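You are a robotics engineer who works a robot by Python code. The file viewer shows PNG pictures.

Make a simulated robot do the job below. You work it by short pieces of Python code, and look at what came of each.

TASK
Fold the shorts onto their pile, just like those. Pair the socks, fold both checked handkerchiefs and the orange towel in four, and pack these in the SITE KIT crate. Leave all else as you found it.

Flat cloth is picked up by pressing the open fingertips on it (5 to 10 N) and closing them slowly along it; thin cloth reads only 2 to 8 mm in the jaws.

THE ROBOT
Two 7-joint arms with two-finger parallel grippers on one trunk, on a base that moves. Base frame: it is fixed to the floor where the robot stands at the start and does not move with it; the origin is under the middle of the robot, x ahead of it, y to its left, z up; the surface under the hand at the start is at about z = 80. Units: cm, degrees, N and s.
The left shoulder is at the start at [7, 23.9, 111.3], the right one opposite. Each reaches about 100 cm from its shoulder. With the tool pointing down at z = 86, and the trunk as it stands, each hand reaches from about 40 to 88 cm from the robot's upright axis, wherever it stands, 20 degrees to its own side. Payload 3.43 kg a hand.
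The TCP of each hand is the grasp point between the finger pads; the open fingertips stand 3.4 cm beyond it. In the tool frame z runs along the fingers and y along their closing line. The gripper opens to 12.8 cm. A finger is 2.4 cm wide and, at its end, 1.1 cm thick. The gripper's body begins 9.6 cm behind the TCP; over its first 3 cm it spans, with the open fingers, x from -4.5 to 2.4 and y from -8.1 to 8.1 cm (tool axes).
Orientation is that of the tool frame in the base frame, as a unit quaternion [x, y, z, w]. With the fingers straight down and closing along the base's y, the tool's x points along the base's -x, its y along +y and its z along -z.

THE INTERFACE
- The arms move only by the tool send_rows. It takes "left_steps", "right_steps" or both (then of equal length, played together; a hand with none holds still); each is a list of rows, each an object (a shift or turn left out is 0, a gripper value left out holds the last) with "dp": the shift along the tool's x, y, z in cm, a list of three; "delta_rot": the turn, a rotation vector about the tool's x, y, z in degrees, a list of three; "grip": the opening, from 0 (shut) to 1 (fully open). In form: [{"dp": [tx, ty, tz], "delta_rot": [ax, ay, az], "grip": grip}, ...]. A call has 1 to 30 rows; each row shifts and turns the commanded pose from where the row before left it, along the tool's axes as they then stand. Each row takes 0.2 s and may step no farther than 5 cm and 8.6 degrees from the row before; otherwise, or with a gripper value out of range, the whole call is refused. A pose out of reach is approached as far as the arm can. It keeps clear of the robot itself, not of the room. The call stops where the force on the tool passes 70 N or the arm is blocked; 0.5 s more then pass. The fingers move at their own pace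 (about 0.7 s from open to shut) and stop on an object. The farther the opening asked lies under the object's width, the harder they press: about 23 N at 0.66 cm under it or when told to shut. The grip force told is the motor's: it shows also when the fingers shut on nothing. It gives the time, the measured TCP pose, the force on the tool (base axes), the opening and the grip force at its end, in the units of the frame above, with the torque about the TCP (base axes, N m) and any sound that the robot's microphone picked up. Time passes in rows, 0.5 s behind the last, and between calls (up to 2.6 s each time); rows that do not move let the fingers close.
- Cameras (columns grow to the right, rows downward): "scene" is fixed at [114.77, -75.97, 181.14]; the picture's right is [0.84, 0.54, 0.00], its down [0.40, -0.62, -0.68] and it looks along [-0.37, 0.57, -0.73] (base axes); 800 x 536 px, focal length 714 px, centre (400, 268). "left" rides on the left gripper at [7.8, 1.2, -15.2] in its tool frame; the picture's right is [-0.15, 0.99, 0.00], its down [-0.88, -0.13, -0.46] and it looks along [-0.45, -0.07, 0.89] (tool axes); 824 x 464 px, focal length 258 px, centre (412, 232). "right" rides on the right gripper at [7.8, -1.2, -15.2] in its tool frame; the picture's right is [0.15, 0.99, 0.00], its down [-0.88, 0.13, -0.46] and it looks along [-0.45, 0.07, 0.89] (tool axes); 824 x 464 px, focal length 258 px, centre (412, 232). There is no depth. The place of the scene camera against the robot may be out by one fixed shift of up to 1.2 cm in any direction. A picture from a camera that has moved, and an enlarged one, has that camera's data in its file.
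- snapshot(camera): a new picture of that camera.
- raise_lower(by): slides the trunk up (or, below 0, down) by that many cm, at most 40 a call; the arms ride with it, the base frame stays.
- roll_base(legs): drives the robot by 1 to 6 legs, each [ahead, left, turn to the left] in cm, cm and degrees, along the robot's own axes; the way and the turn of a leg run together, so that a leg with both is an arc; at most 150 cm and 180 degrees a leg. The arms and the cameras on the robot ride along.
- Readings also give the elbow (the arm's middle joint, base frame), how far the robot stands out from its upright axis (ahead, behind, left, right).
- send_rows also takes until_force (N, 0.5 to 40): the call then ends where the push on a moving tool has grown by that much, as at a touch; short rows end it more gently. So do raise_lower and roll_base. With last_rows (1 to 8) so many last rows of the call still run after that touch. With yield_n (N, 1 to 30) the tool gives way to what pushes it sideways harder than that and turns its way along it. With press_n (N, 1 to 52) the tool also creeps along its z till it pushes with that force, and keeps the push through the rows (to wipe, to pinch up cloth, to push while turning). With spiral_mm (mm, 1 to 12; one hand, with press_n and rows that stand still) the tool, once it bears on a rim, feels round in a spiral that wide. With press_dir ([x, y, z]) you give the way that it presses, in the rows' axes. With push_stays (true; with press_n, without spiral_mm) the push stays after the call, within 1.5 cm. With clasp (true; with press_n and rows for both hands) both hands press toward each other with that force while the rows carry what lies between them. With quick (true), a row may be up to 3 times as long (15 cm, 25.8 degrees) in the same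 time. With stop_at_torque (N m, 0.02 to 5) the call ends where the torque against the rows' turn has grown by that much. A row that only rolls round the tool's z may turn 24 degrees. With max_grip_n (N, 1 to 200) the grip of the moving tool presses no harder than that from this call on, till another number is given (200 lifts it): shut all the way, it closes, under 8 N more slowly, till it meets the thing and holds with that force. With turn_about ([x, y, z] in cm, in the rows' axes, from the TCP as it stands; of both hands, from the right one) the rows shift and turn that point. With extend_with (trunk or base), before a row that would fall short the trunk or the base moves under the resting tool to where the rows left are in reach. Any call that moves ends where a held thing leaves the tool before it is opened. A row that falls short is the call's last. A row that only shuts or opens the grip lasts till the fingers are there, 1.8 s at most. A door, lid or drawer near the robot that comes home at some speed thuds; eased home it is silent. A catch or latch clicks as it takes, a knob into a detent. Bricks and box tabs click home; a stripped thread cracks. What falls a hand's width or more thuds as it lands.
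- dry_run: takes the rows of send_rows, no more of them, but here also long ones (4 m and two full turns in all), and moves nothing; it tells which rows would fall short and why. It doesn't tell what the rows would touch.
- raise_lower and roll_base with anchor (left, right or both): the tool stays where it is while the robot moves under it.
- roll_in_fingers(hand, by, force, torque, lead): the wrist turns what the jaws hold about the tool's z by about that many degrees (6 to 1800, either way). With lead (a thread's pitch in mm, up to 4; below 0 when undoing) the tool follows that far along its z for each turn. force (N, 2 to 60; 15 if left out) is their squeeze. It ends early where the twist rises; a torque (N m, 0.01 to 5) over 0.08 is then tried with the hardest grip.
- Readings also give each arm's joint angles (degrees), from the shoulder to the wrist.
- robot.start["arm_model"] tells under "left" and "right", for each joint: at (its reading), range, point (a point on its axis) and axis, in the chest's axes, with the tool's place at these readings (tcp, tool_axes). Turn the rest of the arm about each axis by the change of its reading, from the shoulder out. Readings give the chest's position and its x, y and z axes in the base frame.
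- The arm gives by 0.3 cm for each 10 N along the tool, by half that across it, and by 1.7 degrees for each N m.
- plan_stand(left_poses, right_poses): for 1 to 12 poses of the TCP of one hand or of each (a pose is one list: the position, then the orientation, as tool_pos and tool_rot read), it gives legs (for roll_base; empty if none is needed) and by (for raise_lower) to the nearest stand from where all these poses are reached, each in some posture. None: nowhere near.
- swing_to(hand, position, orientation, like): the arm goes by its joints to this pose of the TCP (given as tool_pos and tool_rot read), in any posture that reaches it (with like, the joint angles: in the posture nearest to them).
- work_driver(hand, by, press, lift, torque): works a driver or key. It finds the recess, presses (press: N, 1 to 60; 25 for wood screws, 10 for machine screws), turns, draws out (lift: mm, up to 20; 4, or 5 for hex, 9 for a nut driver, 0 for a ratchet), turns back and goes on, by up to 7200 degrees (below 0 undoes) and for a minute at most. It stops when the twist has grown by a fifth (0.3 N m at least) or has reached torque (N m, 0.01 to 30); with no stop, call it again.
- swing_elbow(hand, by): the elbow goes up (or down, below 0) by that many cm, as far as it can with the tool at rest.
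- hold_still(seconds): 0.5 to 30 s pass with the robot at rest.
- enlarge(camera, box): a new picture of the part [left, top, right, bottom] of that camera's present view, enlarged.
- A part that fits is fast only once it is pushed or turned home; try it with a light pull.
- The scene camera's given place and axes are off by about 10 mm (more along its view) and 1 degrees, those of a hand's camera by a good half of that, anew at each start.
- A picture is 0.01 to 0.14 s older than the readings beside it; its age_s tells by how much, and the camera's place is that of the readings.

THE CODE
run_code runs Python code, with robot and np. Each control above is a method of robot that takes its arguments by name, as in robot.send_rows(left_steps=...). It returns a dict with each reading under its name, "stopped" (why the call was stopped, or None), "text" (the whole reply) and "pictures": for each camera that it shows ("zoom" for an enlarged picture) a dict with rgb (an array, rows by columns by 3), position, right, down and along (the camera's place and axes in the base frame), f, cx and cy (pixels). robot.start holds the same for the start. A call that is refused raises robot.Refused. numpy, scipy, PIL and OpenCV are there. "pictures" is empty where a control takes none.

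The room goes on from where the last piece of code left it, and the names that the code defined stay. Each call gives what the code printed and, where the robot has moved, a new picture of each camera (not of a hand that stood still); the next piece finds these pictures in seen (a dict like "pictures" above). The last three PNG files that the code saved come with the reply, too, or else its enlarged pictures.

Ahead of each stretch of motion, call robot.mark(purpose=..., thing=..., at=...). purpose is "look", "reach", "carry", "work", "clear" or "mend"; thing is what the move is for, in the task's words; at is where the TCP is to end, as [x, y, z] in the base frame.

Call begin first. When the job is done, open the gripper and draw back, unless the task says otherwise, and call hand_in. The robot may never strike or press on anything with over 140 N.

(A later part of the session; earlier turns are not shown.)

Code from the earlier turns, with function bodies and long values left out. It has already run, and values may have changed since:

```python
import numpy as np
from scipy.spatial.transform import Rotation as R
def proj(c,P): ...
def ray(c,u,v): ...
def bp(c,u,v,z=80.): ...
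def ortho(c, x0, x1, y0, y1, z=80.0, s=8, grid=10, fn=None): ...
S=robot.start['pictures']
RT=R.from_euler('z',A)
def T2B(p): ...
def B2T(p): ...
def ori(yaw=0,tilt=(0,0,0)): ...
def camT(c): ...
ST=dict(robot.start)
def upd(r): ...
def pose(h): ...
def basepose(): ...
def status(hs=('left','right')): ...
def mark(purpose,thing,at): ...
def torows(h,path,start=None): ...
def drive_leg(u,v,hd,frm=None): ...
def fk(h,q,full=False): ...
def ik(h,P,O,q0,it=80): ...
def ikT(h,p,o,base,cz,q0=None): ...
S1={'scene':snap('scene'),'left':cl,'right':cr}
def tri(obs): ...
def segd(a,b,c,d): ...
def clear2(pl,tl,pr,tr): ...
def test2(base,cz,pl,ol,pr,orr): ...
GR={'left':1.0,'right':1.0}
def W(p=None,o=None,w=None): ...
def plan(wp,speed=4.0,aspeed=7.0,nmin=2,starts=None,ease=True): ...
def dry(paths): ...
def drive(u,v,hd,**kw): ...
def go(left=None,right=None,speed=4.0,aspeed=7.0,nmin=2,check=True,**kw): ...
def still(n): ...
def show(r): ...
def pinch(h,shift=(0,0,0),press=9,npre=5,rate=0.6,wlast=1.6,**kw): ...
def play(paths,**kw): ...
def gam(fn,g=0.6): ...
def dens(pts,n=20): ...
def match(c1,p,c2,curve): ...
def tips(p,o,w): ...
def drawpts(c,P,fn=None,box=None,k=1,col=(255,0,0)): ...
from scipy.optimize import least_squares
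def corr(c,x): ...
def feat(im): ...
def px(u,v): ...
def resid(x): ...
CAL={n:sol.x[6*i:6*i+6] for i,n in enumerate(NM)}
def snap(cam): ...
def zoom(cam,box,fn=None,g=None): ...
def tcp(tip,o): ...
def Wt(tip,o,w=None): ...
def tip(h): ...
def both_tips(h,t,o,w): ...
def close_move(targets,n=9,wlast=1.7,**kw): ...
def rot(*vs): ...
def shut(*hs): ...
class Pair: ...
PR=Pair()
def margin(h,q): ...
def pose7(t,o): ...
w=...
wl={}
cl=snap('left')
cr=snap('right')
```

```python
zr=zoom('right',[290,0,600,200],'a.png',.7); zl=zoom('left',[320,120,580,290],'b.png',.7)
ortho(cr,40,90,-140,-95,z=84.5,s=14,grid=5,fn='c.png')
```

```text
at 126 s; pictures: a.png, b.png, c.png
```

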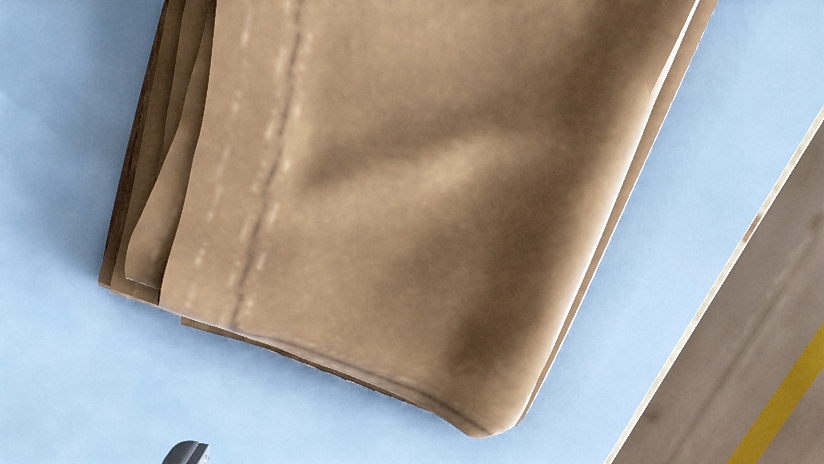

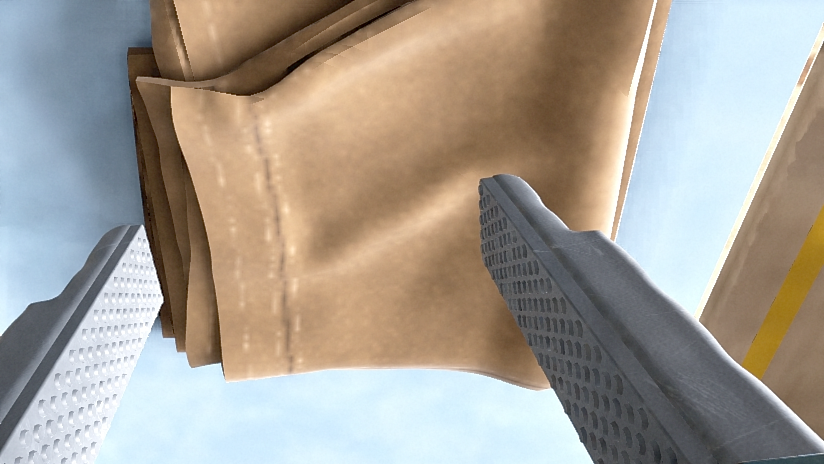

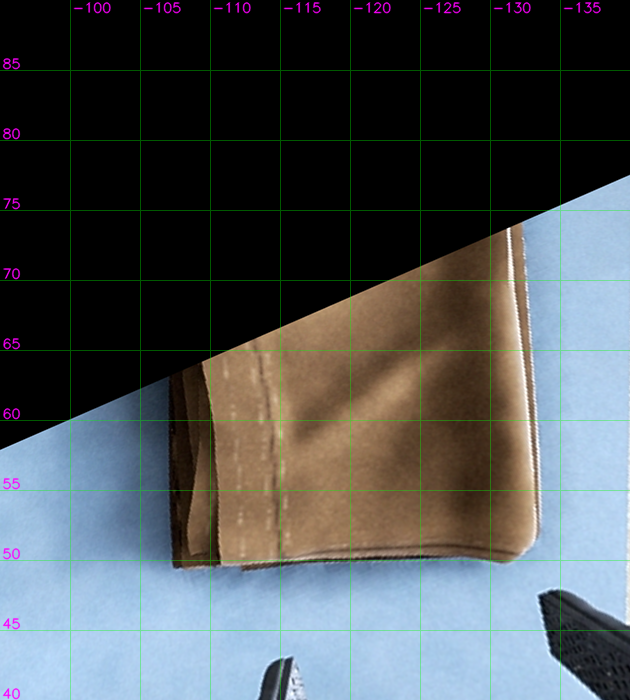

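```python
for nm,a,b in [('wb top',(159,305),(226,380)),('wb inner',(126,277),(190,366)),('seam',(234,328),(291,373)),('pile wb',(110,290),(177,351)),('pile low',(98,285),(164,337)),('fold near',(476,437),(545,389)),('wrinkle',(305,188),(308,268))]:
    print(nm,tri([(zr,*a),(zl,*b)]))
for z_ in (84,85,86,87):
    print(z_,'fold R',bp(zr,520,415,z_).round(1),bp(zr,690,10,z_).round(1),'| L',bp(zl,610,232,z_).round(1),bp(zl,655,2,z_).round(1),'far corner',bp(cl,544,77,z_).round(1),'hem',bp(cl,357,67,z_).round(1),'wb far',bp(cl,349,148,z_).round(1))
```

```text
wb top (array([  49.88, -111.08,   85.91]), [0.01, 0.01])
wb inner (array([  50.51, -108.85,   85.38]), [0.04, 0.04])
seam (array([  50.3 , -115.17,   85.52]), [0.04, 0.04])
pile wb (array([  49.2 , -107.39,   82.31]), [0.0, 0.0])
pile low (array([  49.  , -106.17,   80.58]), [0.03, 0.03])
fold near (array([  50.09, -130.87,   86.09]), [0.12, 0.12])
wrinkle (array([  58.25, -116.16,   85.81]), [0.2, 0.2])
84 fold R [  52.2 -133.4   84. ] [  73.5 -131.3   84. ] | L [  60.1 -133.    84. ] [  72.3 -131.8   84. ] far corner [  77.1 -130.9   84. ] hem [  77.4 -109.    84. ] wb far [  68.  -107.1   84. ]
85 fold R [  52.2 -133.    85. ] [  73. -131.   85.] | L [  60.7 -132.5   85. ] [  72.5 -131.3   85. ] far corner [  77.1 -130.4   85. ] hem [  77.4 -109.2   85. ] wb far [  68.3 -107.3   85. ]
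86 fold R [  52.3 -132.6   86. ] [  72.5 -130.7   86. ] | L [  61.2 -132.    86. ] [  72.7 -130.9   86. ] far corner [  77.2 -130.    86. ] hem [  77.5 -109.4   86. ] wb far [  68.6 -107.6   86. ]
87 fold R [  52.3 -132.2   87. ] [  71.9 -130.3   87. ] | L [  61.7 -131.5   87. ] [  72.9 -130.4   87. ] far corner [  77.2 -129.6   87. ] hem [  77.5 -109.6   87. ] wb far [  68.9 -107.8   87. ]
at 126 s; pictures: none, as the robot has not moved
```

```python
cs0=corr(S1['scene'],CAL['scene']); sl0=corr(camT(S['left']),CAL['left']); sr0=corr(camT(S['right']),CAL['right'])
print('crate bottom near-right',tri([(cs0,422.5,116.5),(sl0,710,152)]))
print('crate top near-right',tri([(cs0,423.5,84.5),(sl0,822,168)]))
mark('reach','socks',[80,19,84])
drive(7,-28,-20); status()
cs=snap('scene'); cl=snap('left'); cr=snap('right')
ortho(cs0,50,102,-45,60,z=80.4,s=12,grid=5,fn='a.png')
```

```text
crate bottom near-right (array([60.68, 26.48, 80.41]), [0.0, 0.0])
crate top near-right (array([60.71, 26.87, 89.15]), [0.02, 0.02])
left p [ 71.32 -22.62 105.43] z [-0.13 -0.05 -0.99] y [ 0.52 -0.85 -0.03] open 9.0 gf 0.0 F [1.8 2.8 1.3] q [94.0, 47.4, -91.9, 101.1, 100.5, -89.7, -74.2] elb [ 62.  10. 129.]
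right p [ 53.31 -36.33 105.31] z [ 0.1   0.04 -0.99] y [ 0.59 -0.81  0.03] open 9.11 gf 0.0 F [-0.5 -1.  -0.4] q [84.6, 9.6, -80.4, 114.6, -97.0, 97.1, 46.7] elb [ 44. -70. 123.]
base [  7.  -26.2 -20.8] chest z 126.59 t 130.3 stopped None
at 130 s; pictures: scene, right, left, a.png
```

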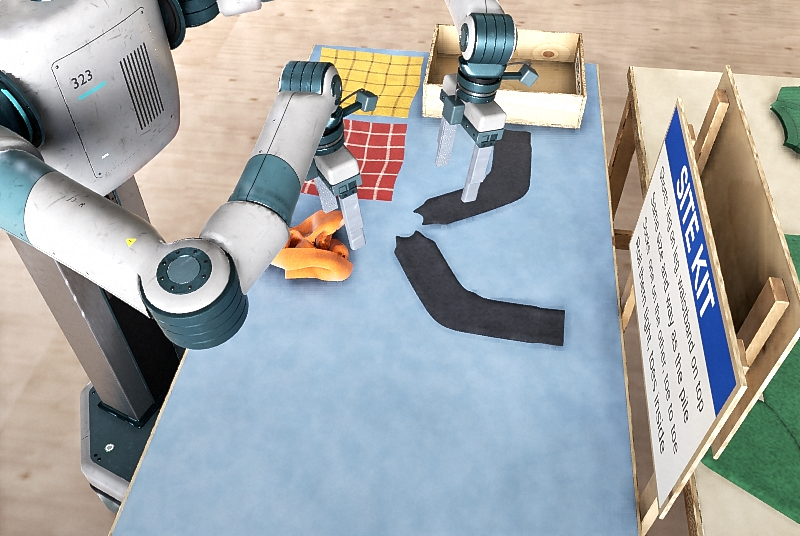

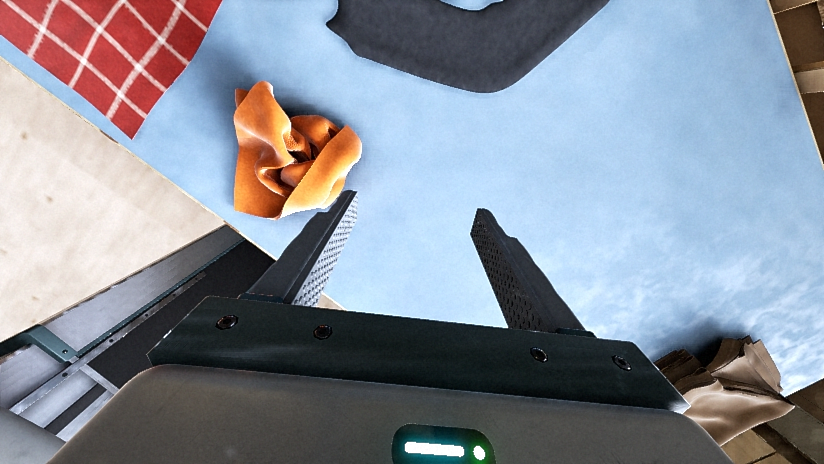

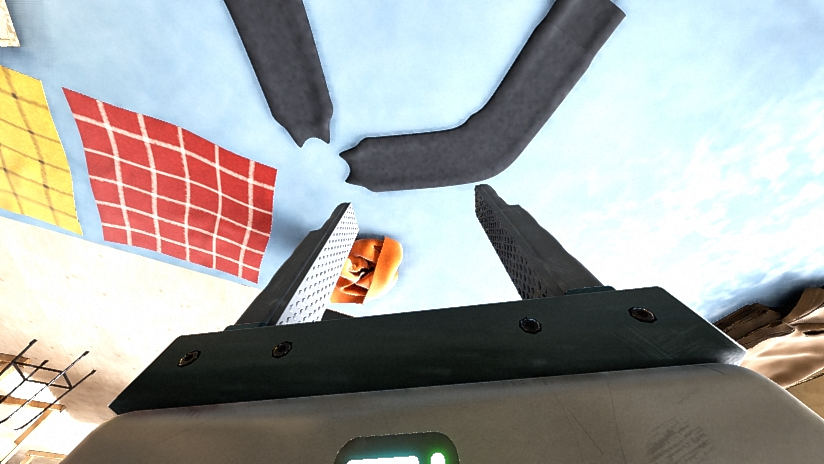

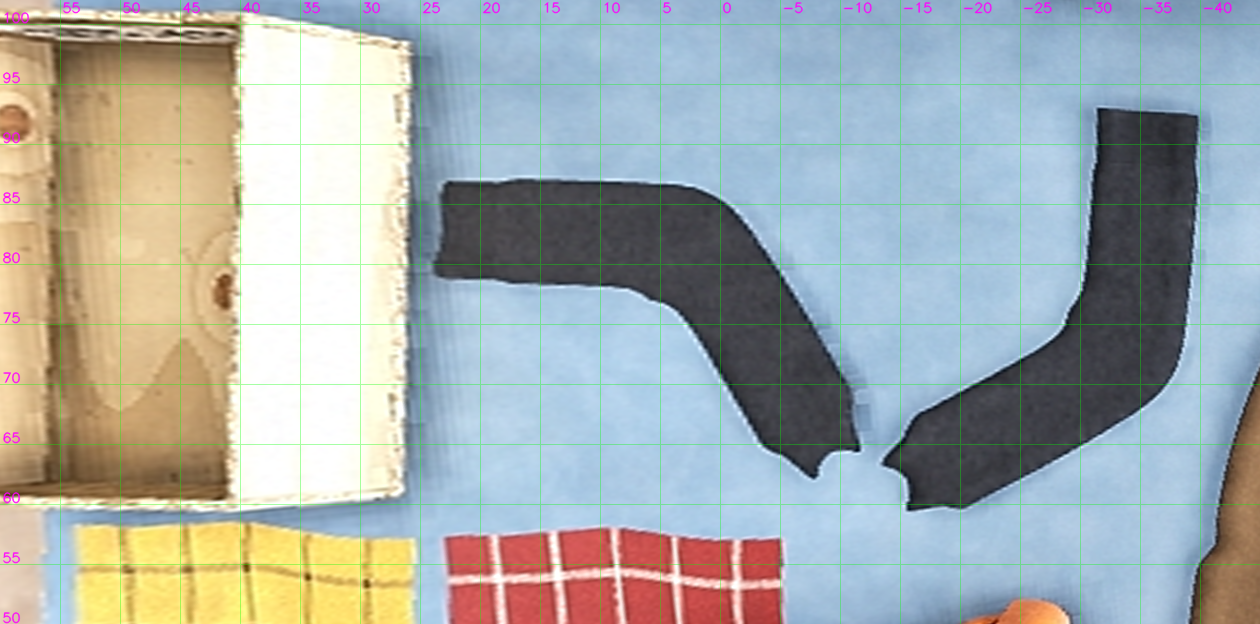

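```python
ortho(cl,50,102,-45,30,z=80.4,s=12,grid=5,fn='a.png')
im=ortho(cs0,55,98,-45,25.5,z=80.4,s=10,grid=0)
from scipy import ndimage as ndi
m=(im.max(2)<110); lab,n=ndi.label(m); socks=[]
for i in range(1,n+1):
    rr_,cc_=np.nonzero(lab==i)
    if len(rr_)>15000: socks.append(np.c_[98-rr_/10,25.5-cc_/10])
socks.sort(key=lambda P:P[:,1].mean()); SA,SB=socks
from scipy.spatial import cKDTree
tr=cKDTree(SA[::3]); ang=-90.
best=[]
for ang in np.arange(-98,-82,.5):
    Rm=R.from_euler('z',ang,degrees=True).as_matrix()[:2,:2]; Q=(SB[::20]-SB.mean(0))@Rm.T+SA.mean(0); best.append((tr.query(Q)[0].mean(),ang))
print(min(best),SA.mean(0),SB.mean(0),len(SA)/100,len(SB)/100)
angAB=min(best)[1]; RAB=R.from_euler('z',angAB,degrees=True).as_matrix()[:2,:2]
B2A=lambda p: (np.asarray(p,float)-SB.mean(0))@RAB.T+SA.mean(0)
print(B2A([83,23.4]),B2A([63.5,-9.5]))
d=SB.mean(0)-np.array([83,21]); print(np.degrees(np.arctan2(-d[1],-d[0])))
for uv in [(629,268),(660,503),(679,99),(742,385)]:
    d=ray(cs0,*uv); print([ (cs0['position']+d*(uu-cs0['position'][0])/d[0]).round(0) for uu in (104,108,112)])
```

```text
(np.float64(0.07656789464177056), np.float64(-93.5)) [ 74.6548172  -29.96916375] [78.08017948  4.56841871] 356.95 358.82
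[ 93.15092594 -36.02944835] [ 61.5027376  -14.55732283]
73.33164365346579
[array([104., -25.,  86.]), array([108., -13.,  74.]), array([112.,  -0.,  61.])]
[array([104., -71.,  86.]), array([108., -64.,  74.]), array([112., -58.,  61.])]
[array([104., -22., 121.]), array([108.,  -9., 113.]), array([112.,   4., 104.])]
[array([104., -72., 119.]), array([108., -66., 110.]), array([112., -60., 102.])]
at 130 s; pictures: a.png
```

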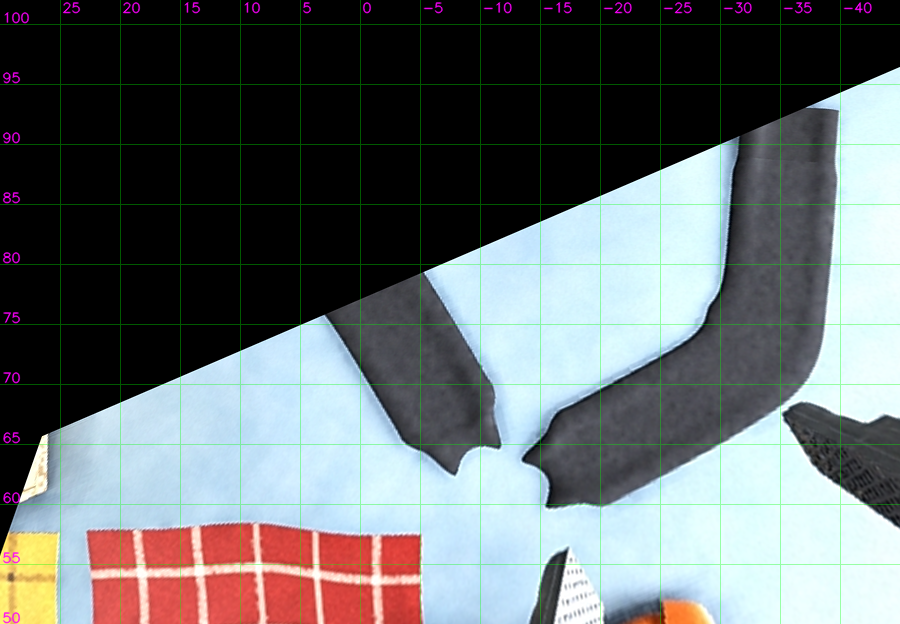

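```python
a0=75.; d0=np.array([np.cos(np.radians(a0)),np.sin(np.radians(a0)),0]); oS=ori(a0-90)
c0=np.array([82.8,20.0,0])
go(left=[W([77,0,101],ori(-80),6),W([82,17,93],ori(-30),4.8),W(c0+[0,0,88.5],oS,4.8)],
   right=[W([52,-48,106],ori(-75),9),W([50,-58,106],ori(-10),9),W([50,-62,105],ori(20),9)],aspeed=8)
status()
cl=snap('left'); ortho(cl,68,98,0,32,z=80.4,s=20,grid=5,fn='a.png')
```

```text
left p [82.76 20.02 88.54] z [ 0. -0. -1.] y [ 0.26  0.97 -0.  ] open 4.75 gf 0.1 F [-2.5 -3.9 -1.7] q [79.7, 72.3, -99.6, 67.5, 94.7, -70.5, 0.3] elb [ 51.  25. 123.]
right p [ 49.98 -62.05 104.98] z [ 0.    0.01 -1.  ] y [-0.34  0.94  0.  ] open 9.11 gf 0.0 F [0.2 2.9 4.1] q [83.2, 41.6, -77.5, 117.9, -91.0, 98.9, -144.8] elb [ 28. -88. 123.]
base [  7.  -26.2 -20.8] chest z 126.64 t 135.2 stopped None
at 135 s; pictures: scene, right, left, a.png
```

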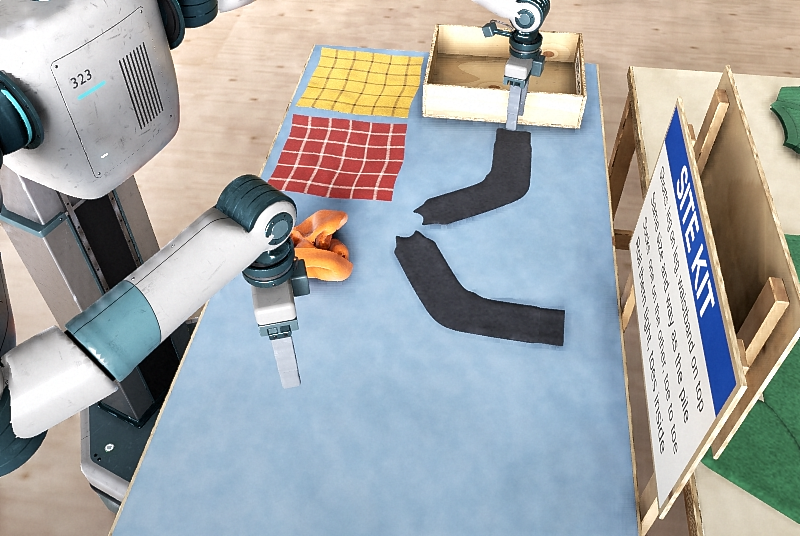

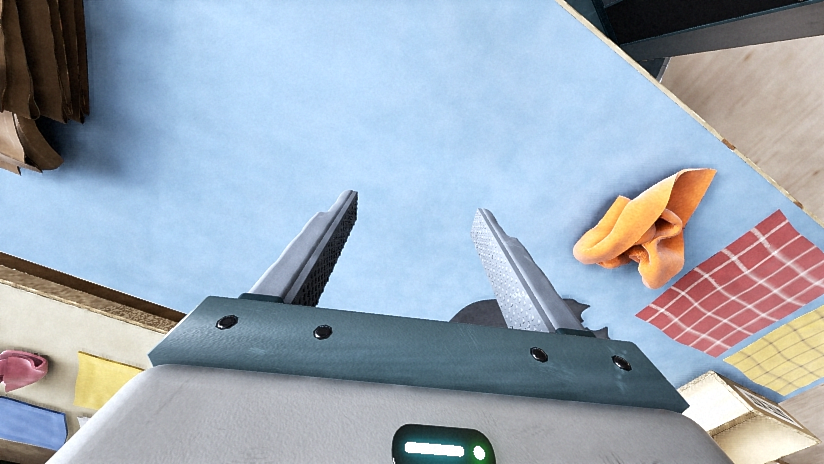

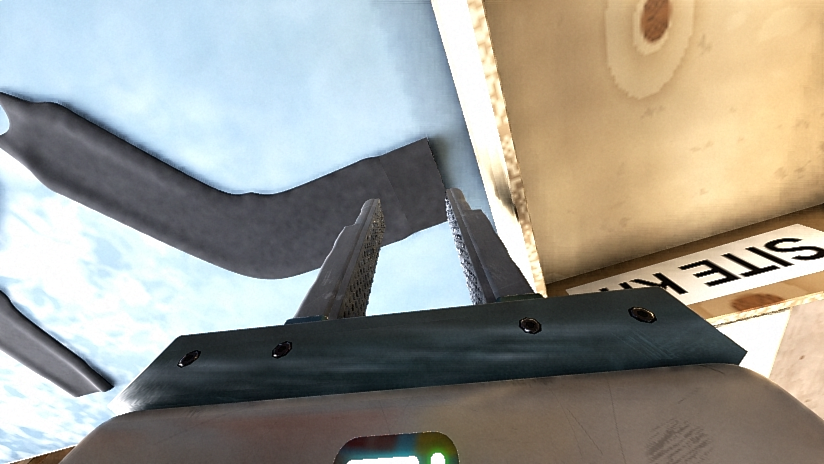

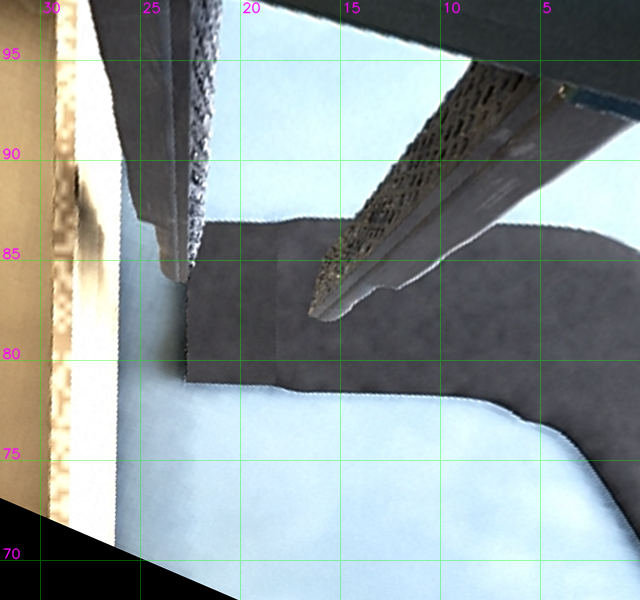

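```python
c0=np.array([82.7,19.4,0])
go(left=[W(c0+[0,0,84.4])],speed=2)
pinch('left',shift=-1.9*d0,press=7,npre=4); status(['left'])
zoom('left',[320,130,520,242],'a.png',.7)
P0=pose('left')[0].copy(); P0[2]=0
P1=np.r_[B2A(P0[:2]+[0,0.5]),0]; a1=a0+angAB; d1=np.array([np.cos(np.radians(a1)),np.sin(np.radians(a1)),0]); print(P0,P1,a1)
```

```text
left p [82.28 17.58 83.66] z [ 0.  0. -1.] y [0.25 0.97 0.  ] open 0.4 gf 23.0 F [-2.9 -1.1  6.8] q [74.0, 69.5, -99.2, 67.5, 94.1, -65.4, 3.5] elb [ 52.  24. 121.]
base [  7.  -26.2 -20.8] chest z 126.64 t 139.6 stopped None
[82.27625069 17.57521471  0.        ] [ 87.88025629 -34.98197861   0.        ] -18.5
at 140 s; pictures: scene, left, a.png
```

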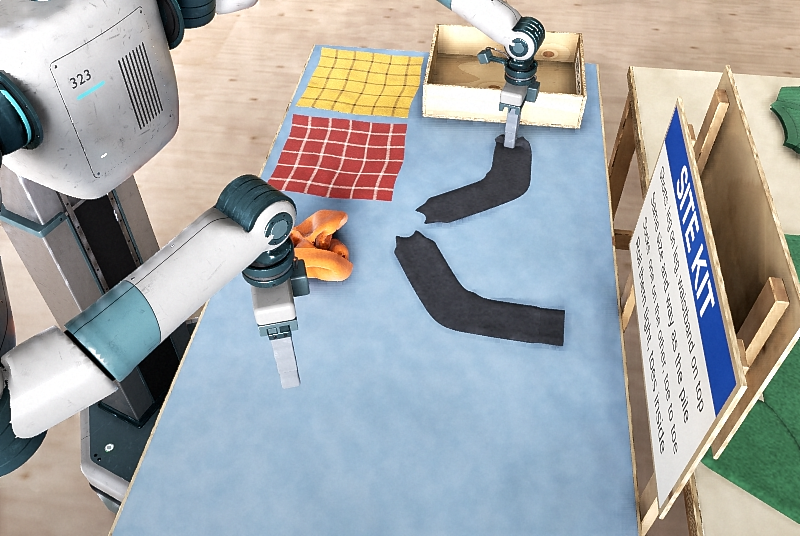

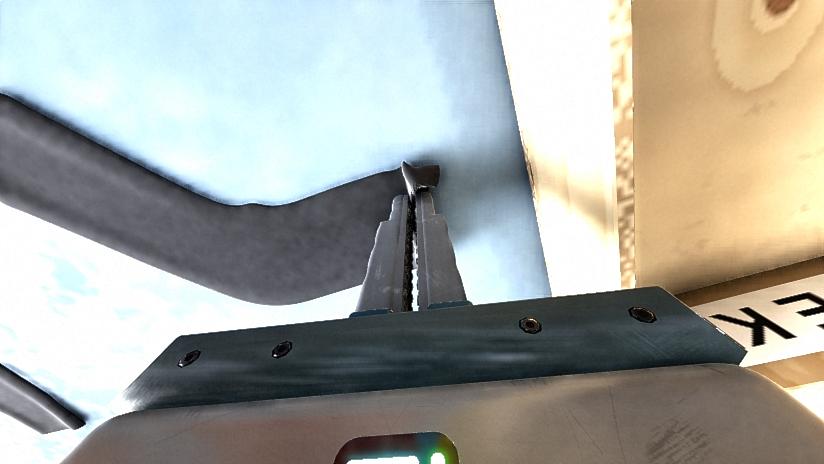

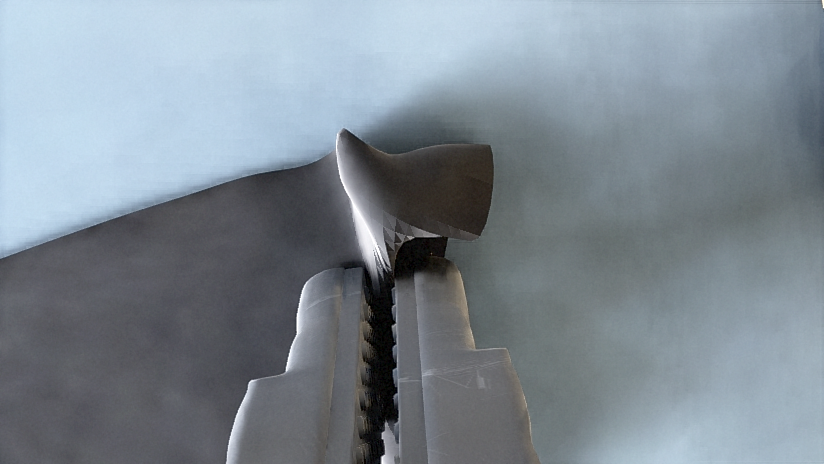

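```python
mark('carry','socks',P1+[0,0,85])
oS1=ori(a1-90)
go(left=[W(P0-4*d0+[0,0,90]),W(P0-27*d0+[0,0,113]),W(P0-31*d0+[-2,-2,119.5],ori(a0-105)),W(P1-31*d1+[0,0,119.5],oS1)],speed=3.5,aspeed=6)
status(['left'])
zs=zoom('scene',[340,0,620,340],'a.png',.7); zl=zoom('left',[290,60,570,260],'b.png',.7)
```

```text
left p [ 58.17 -25.09 119.19] z [-0.01 -0.   -1.  ] y [ 0.95 -0.32 -0.01] open 0.4 gf 22.8 F [1.4 1.4 0.4] q [103.3, 43.5, -78.5, 122.1, 109.6, -101.9, -6.5] elb [ 62.   8. 135.]
base [  7.  -26.2 -20.8] chest z 126.68 t 146.3 stopped None
at 147 s; pictures: scene, left, a.png, b.png
```

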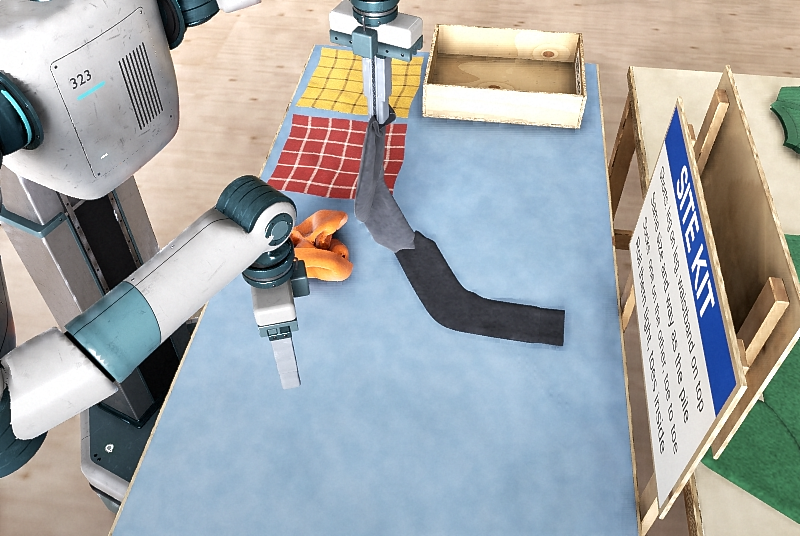

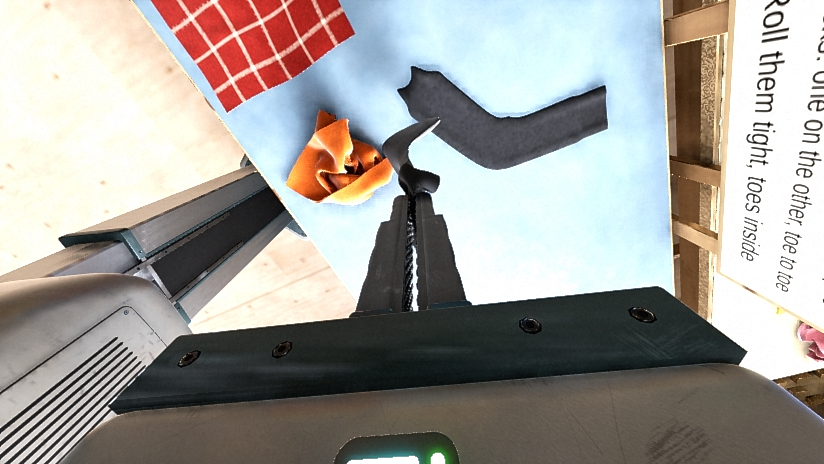

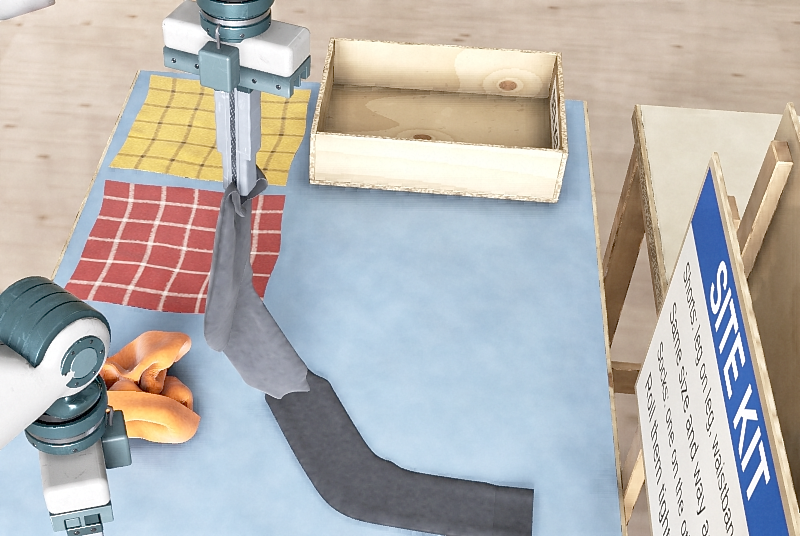

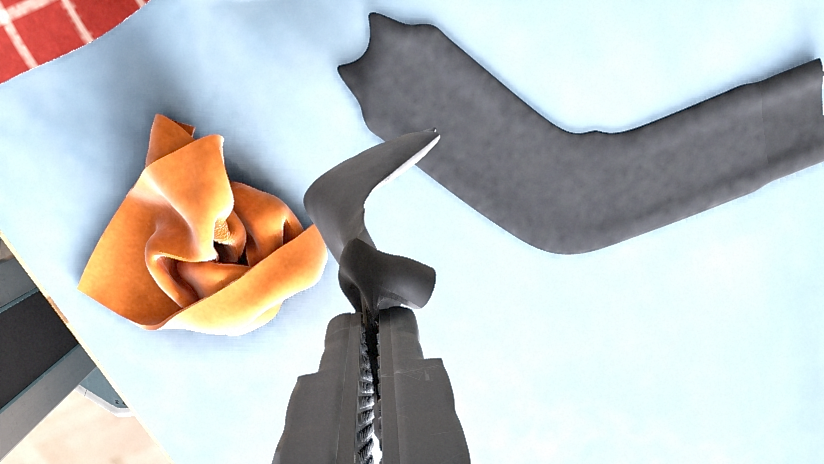

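```python
print('toe',tri([(zs,310,393),(zl,438,130)]),tri([(zs,280,398),(zl,432,140)]))
print('heel',tri([(zs,208,340),(zl,305,197)]))
zr=zoom('right',[540,150,824,400],'a.png',.8); z7=zoom('scene',[335,110,455,260],'b.png',.6)
```

```text
toe (array([ 65.2 , -22.71,  84.44]), [0.4, 0.4]) (array([ 63.06, -23.39,  84.11]), [1.08, 1.08])
heel (array([ 53.8 , -21.91,  91.2 ]), [0.66, 0.66])
at 150 s; pictures: a.png, b.png
```

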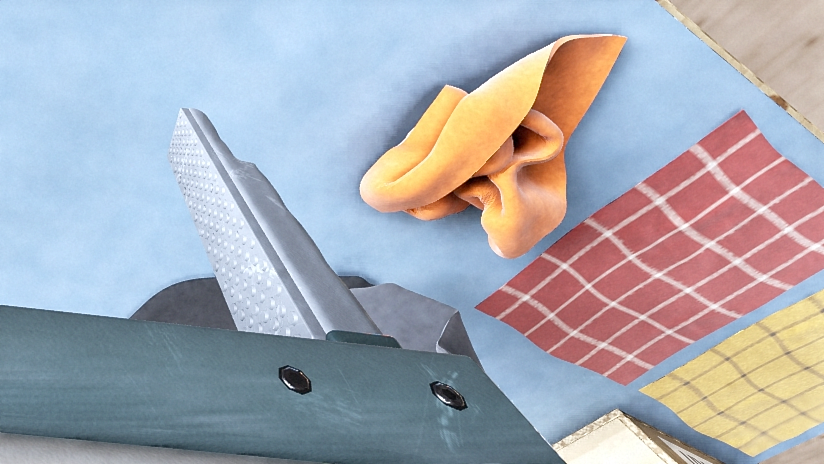

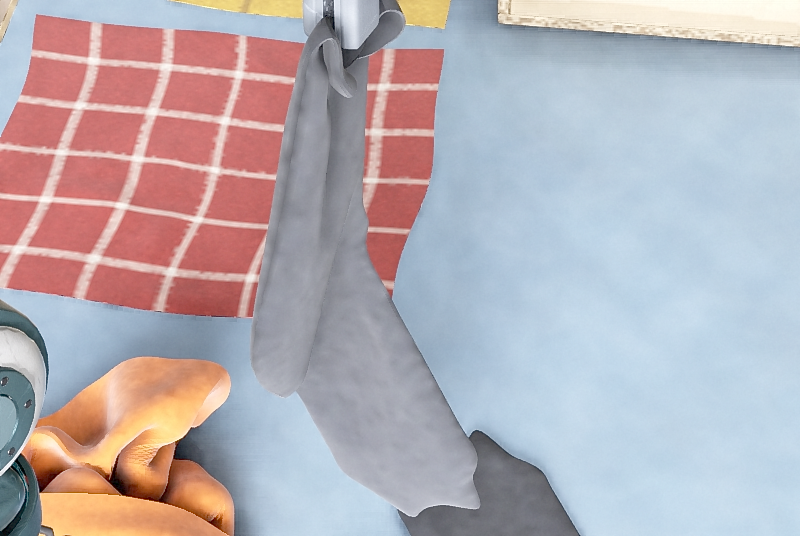

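```python
y1=a1-90
go(left=[W([59.0,-22.5,119],ori(y1+40)),W([59.8,-21.2,116.5],ori(y1+55)),W([67,-26,108.8],ori(y1+50)),W([75,-30.7,100.3],ori(y1+30)),W([82,-33.7,92.3],ori(y1+10)),W([87.9,-35,85.0],ori(y1))],speed=2.2,aspeed=5)
status(['left'])
zs=zoom('scene',[370,200,590,370],'a.png',.6); zl=zoom('left',[100,60,520,300],'b.png',.7)
```

```text
left p [ 87.79 -34.96  84.97] z [-0.  0. -1.] y [ 0.95 -0.31 -0.  ] open 0.4 gf 23.6 F [0.9 1.6 1.8] q [77.0, 16.2, -93.2, 43.3, 86.1, -76.3, -59.8] elb [ 63. -13. 117.]
base [  7.  -26.2 -20.8] chest z 126.76 t 159.0 stopped None
at 159 s; pictures: scene, left, a.png, b.png
```

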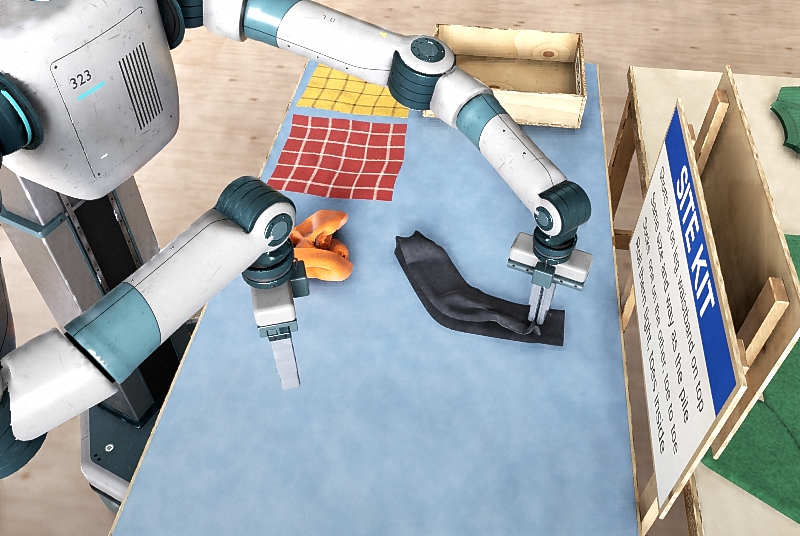

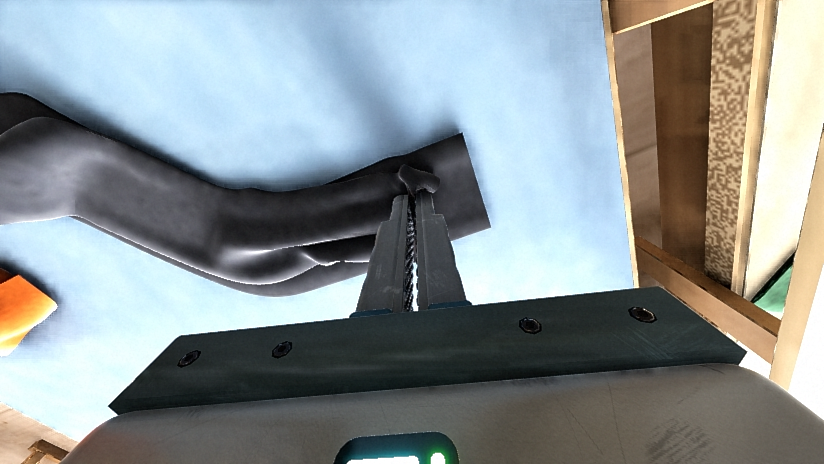

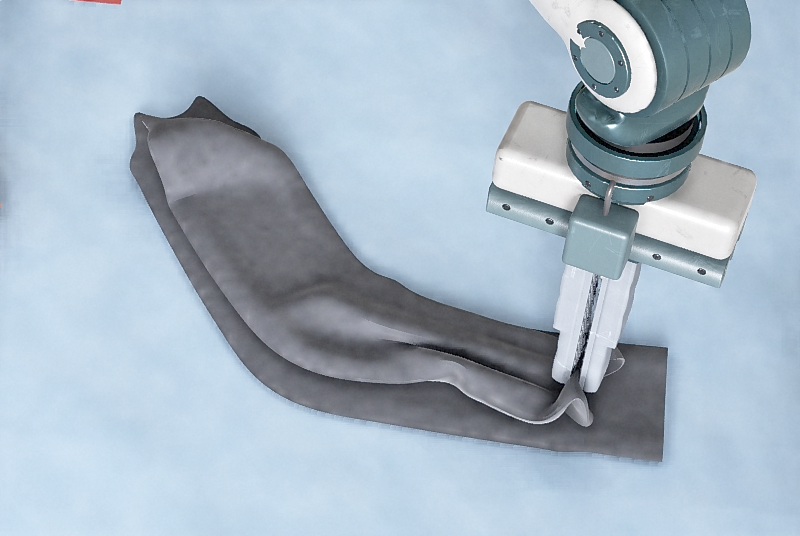

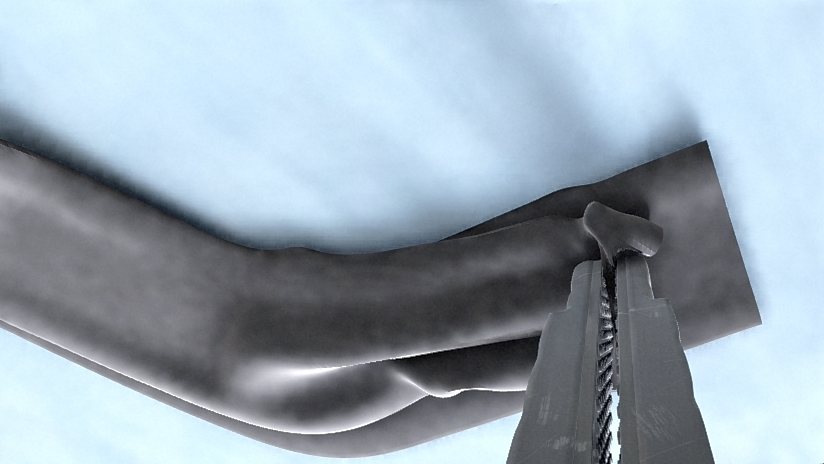

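```python
status()
mark('clear','socks',[76,-28,97])
p,o=pose('left')
go(left=[W(p+[0.2,0,0],o,2.5),W(p+[0.3,0,1.0],o,6),W(p+[-2,1,7],o,7.5),W([76,-28,98],ori(-130),8)],speed=3,nmin=8)
status(['left'])
zs=zoom('scene',[370,200,590,370],'a.png',.6)
cl=snap('left'); ortho(cl,52,100,-46,-6,z=81,s=16,grid=5,fn='b.png'); gam('b.png',.7)
ortho(snap('scene'),52,100,-46,-6,z=81,s=16,grid=5,fn='c.png'); gam('c.png',.7)
```

```text
left p [ 87.79 -34.96  84.97] z [-0.  0. -1.] y [ 0.95 -0.31 -0.  ] open 0.4 gf 23.6 F [0.9 1.6 1.8] q [77.0, 16.2, -93.2, 43.3, 86.1, -76.3, -59.8] elb [ 63. -13. 117.]
right p [ 49.95 -62.22 104.97] z [ 0.    0.01 -1.  ] y [-0.34  0.94  0.  ] open 9.11 gf 0.1 F [-0.2  2.4  5.2] q [83.2, 41.6, -77.6, 118.2, -91.0, 99.0, -144.5] elb [ 28. -88. 123.]
base [  7.  -26.2 -20.8] chest z 126.76 t 159.0 stopped None
left p [ 76.01 -28.01  97.99] z [-0.   -0.01 -1.  ] y [ 0.77 -0.64 -0.  ] open 7.96 gf 0.0 F [2.  2.1 1.5] q [86.7, 38.6, -93.2, 92.4, 87.4, -84.5, -55.2] elb [ 64.   4. 125.]
base [  7.  -26.2 -20.8] chest z 127.26 t 162.1 stopped None
at 162 s; pictures: scene, left, a.png, b.png, c.png
```

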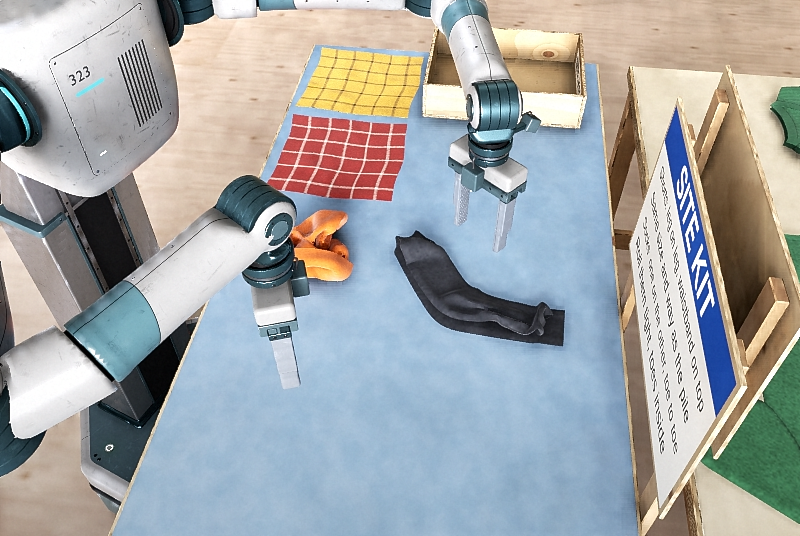

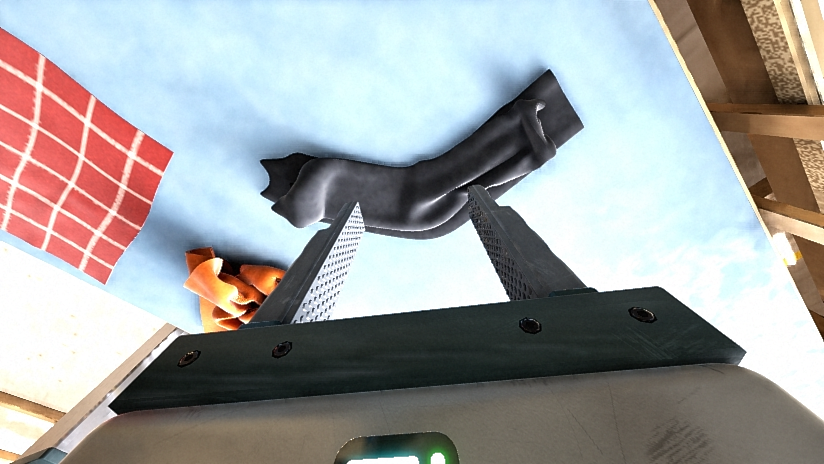

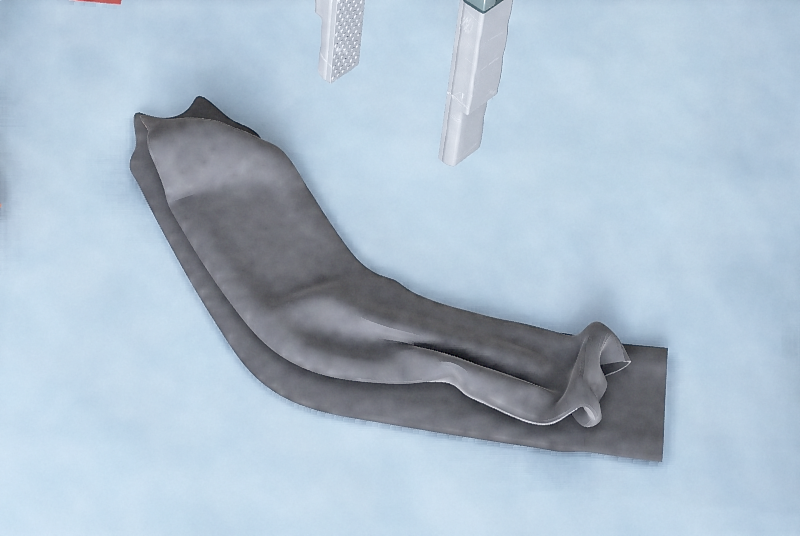

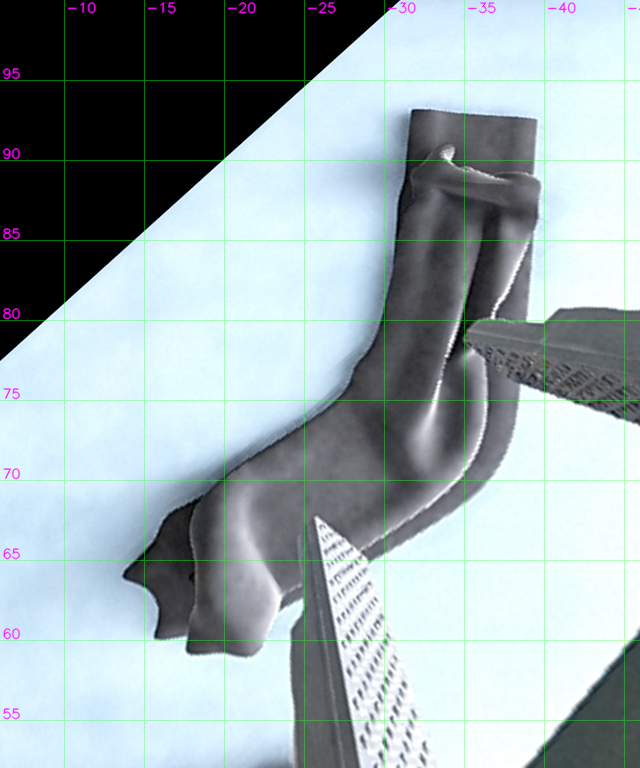

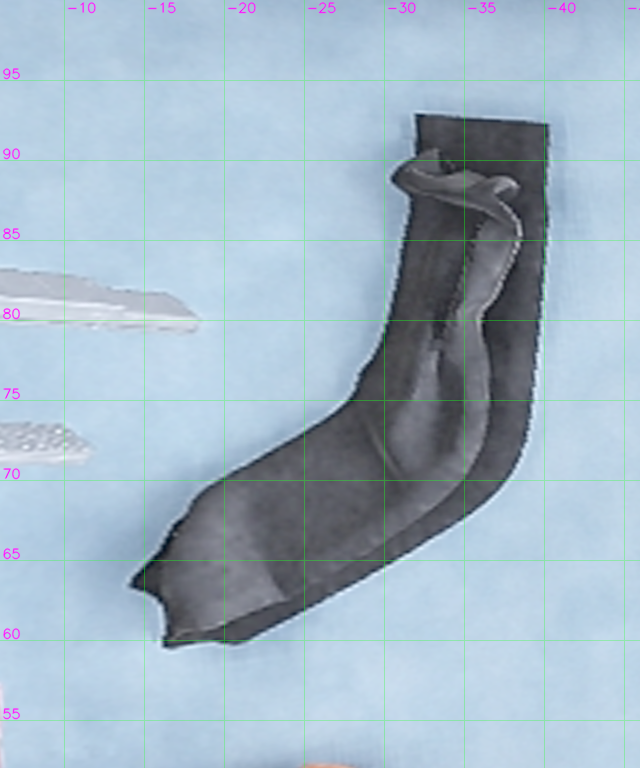

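```python
def dirv(a): return np.array([np.cos(np.radians(a)),np.sin(np.radians(a)),0.])
def chestT():
    return B2T(ST['chest position']), RT.inv()*R.from_matrix(np.array(ST['chest axes']).T)
def fkT(h,q):
    c,Rc=chestT(); P,O,pts,_=fk(h,q,True); return c+Rc.apply(P), Rc*R.from_matrix(O), c+Rc.apply(pts)
for h in GR:
    p_,o_,_=fkT(h,ST[h+'_joint angles']); print(h,'model error',(p_-pose(h)[0]).round(2),np.degrees((o_.inv()*pose(h)[1]).magnitude()).round(2))
def straight(G,az,q0=(70,60,-90,110)):
    def f(x):
        p_,o_,_=fkT('right',list(x)+[0,0,0]); z=o_.apply([0,0,1])
        return np.r_[p_-G,(np.degrees(np.arctan2(z[1],z[0]))-az)*.3]
    s_=least_squares(f,np.array(q0,float)); p_,o_,pts=fkT('right',list(s_.x)+[0,0,0])
    return s_.x,np.abs(s_.fun).max(),o_.apply([0,0,1]),pts[3]
for G,az in (([55,-36,97],58),([54,-38,97],60),([52,-38,98],65),([55,-36,99],55)):
    x,e,z,el=straight(np.array(G,float),az); print(G,az,x.round(1),round(e,2),z.round(2),el.round(0))
mark('reach','socks',[68.1,-25.2,84])
oF=ori(-150)
go(left=[W([69.5,-25.8,90],oF,7),W([68.1,-25.2,84.9],oF,7)],speed=3)
pinch('left',shift=2.6*dirv(-60),press=10,npre=4); status(['left'])
zl=zoom('left',[280,120,540,266],'a.png',.6); zs=zoom('scene',[370,200,590,370],'b.png',.6)
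```

```text
left model error [-0.3   0.13  0.27] 0.18
right model error [-0.33  0.1   0.24] 0.17
[55, -36, 97] 58 [ 49.3  37.4 -86.  115.4] 0.0 [ 0.53  0.84 -0.09] [ 23. -83. 104.]
[54, -38, 97] 60 [ 57.5  40.5 -93.6 117.3] 0.0 [ 0.49  0.85 -0.17] [ 24. -85. 108.]
[52, -38, 98] 65 [  69.6   40.8 -104.7  120.4] 0.0 [ 0.41  0.87 -0.26] [ 26. -87. 114.]
[55, -36, 99] 55 [ 41.7  36.7 -77.6 116.8] 0.0 [0.57 0.82 0.01] [ 20. -82. 101.]
left p [ 69.41 -27.34  83.82] z [-0.    0.01 -1.  ] y [ 0.49 -0.87 -0.01] open 0.72 gf 5.8 F [ 0.2  6.4 10. ] q [74.3, 38.7, -97.7, 98.7, 74.6, -75.1, -67.0] elb [ 62.   4. 117.]
base [  7.  -26.2 -20.8] chest z 127.27 t 167.4 stopped None
at 167 s; pictures: scene, left, a.png, b.png
```

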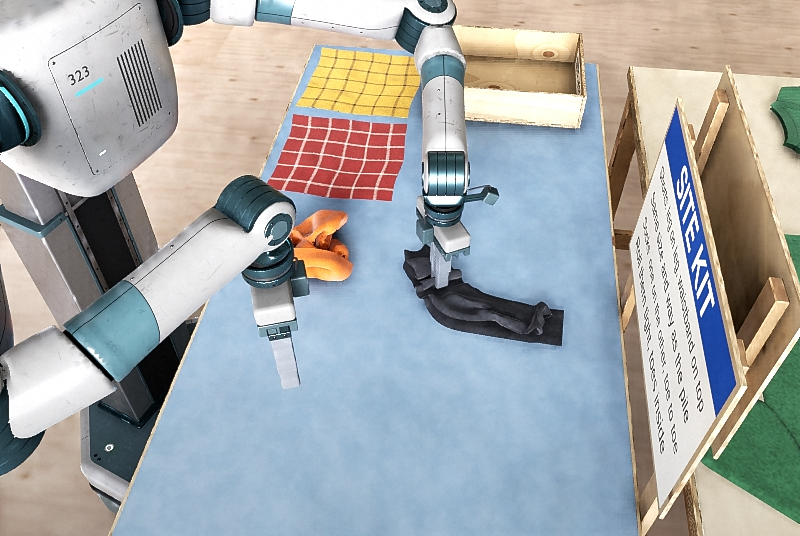

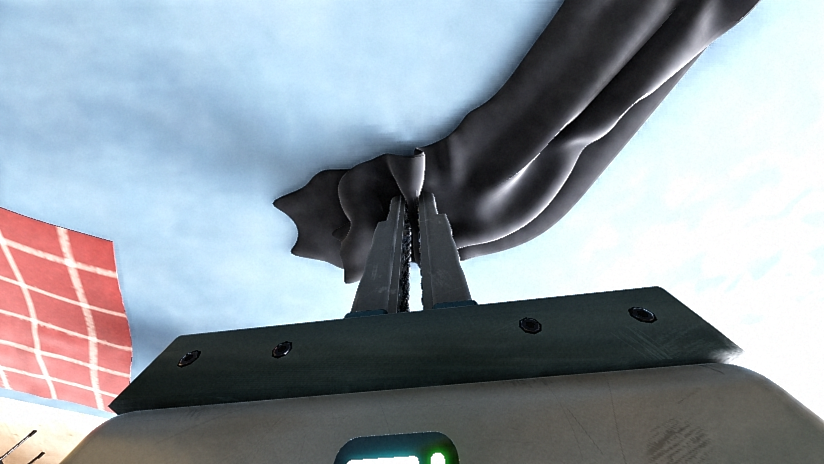

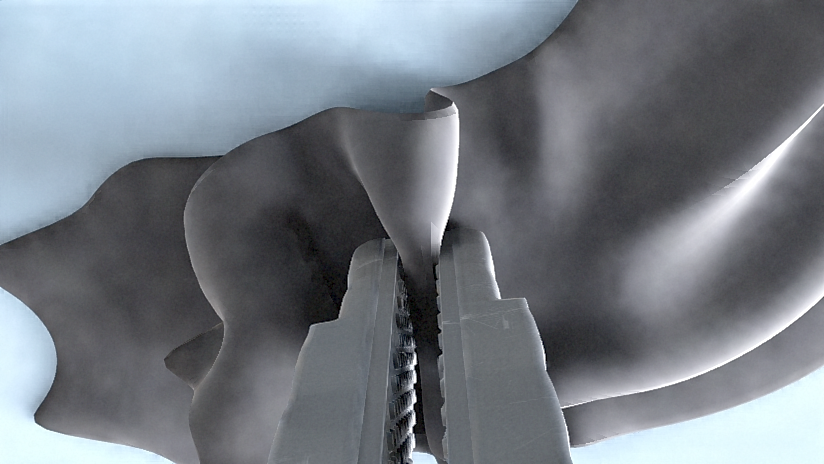

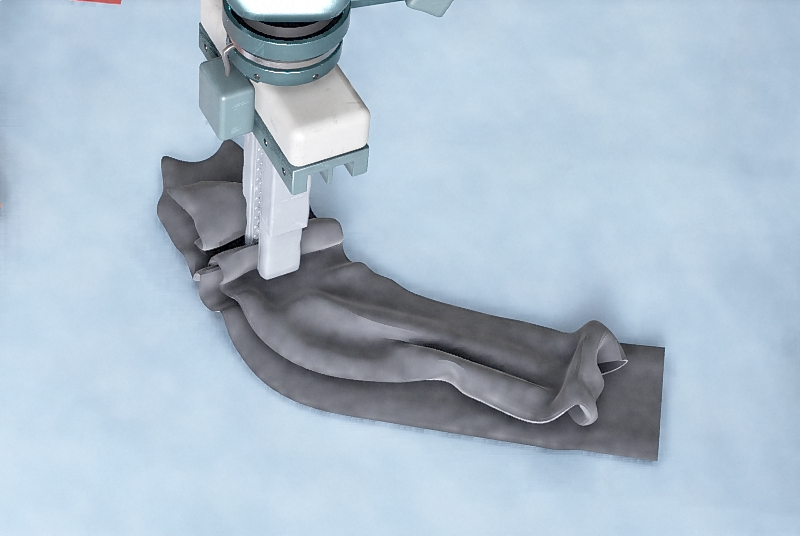

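```python
shut('left'); status(['left'])
if ST['left_grip_force']<12:
    r=upd(robot.send_rows(left_steps=[{'dp':[0,0,0],'grip':0.085},{'dp':[0,0,0],'grip':0.0},{'dp':[0,0,0],'grip':0.0}])); show(r); status(['left'])
```

```text
left p [ 69.41 -27.34  83.82] z [-0.    0.01 -1.  ] y [ 0.49 -0.87 -0.01] open 0.72 gf 5.9 F [ 0.5  6.5 10.5] q [74.3, 38.7, -97.7, 98.6, 74.6, -75.1, -67.0] elb [ 62.   4. 117.]
base [  7.  -26.2 -20.8] chest z 127.27 t 167.9 stopped None
left p [ 69.39 -27.4   83.95] z [-0.    0.01 -1.  ] y [ 0.49 -0.87 -0.01] open 0.61 gf 13.9 F [2.  3.5 2.8] q [74.4, 38.7, -97.6, 99.0, 74.6, -75.2, -66.8] elb [ 62.   4. 117.]
base [  7.  -26.2 -20.8] chest z 127.26 t 169.8 stopped None
at 170 s; pictures: scene
```

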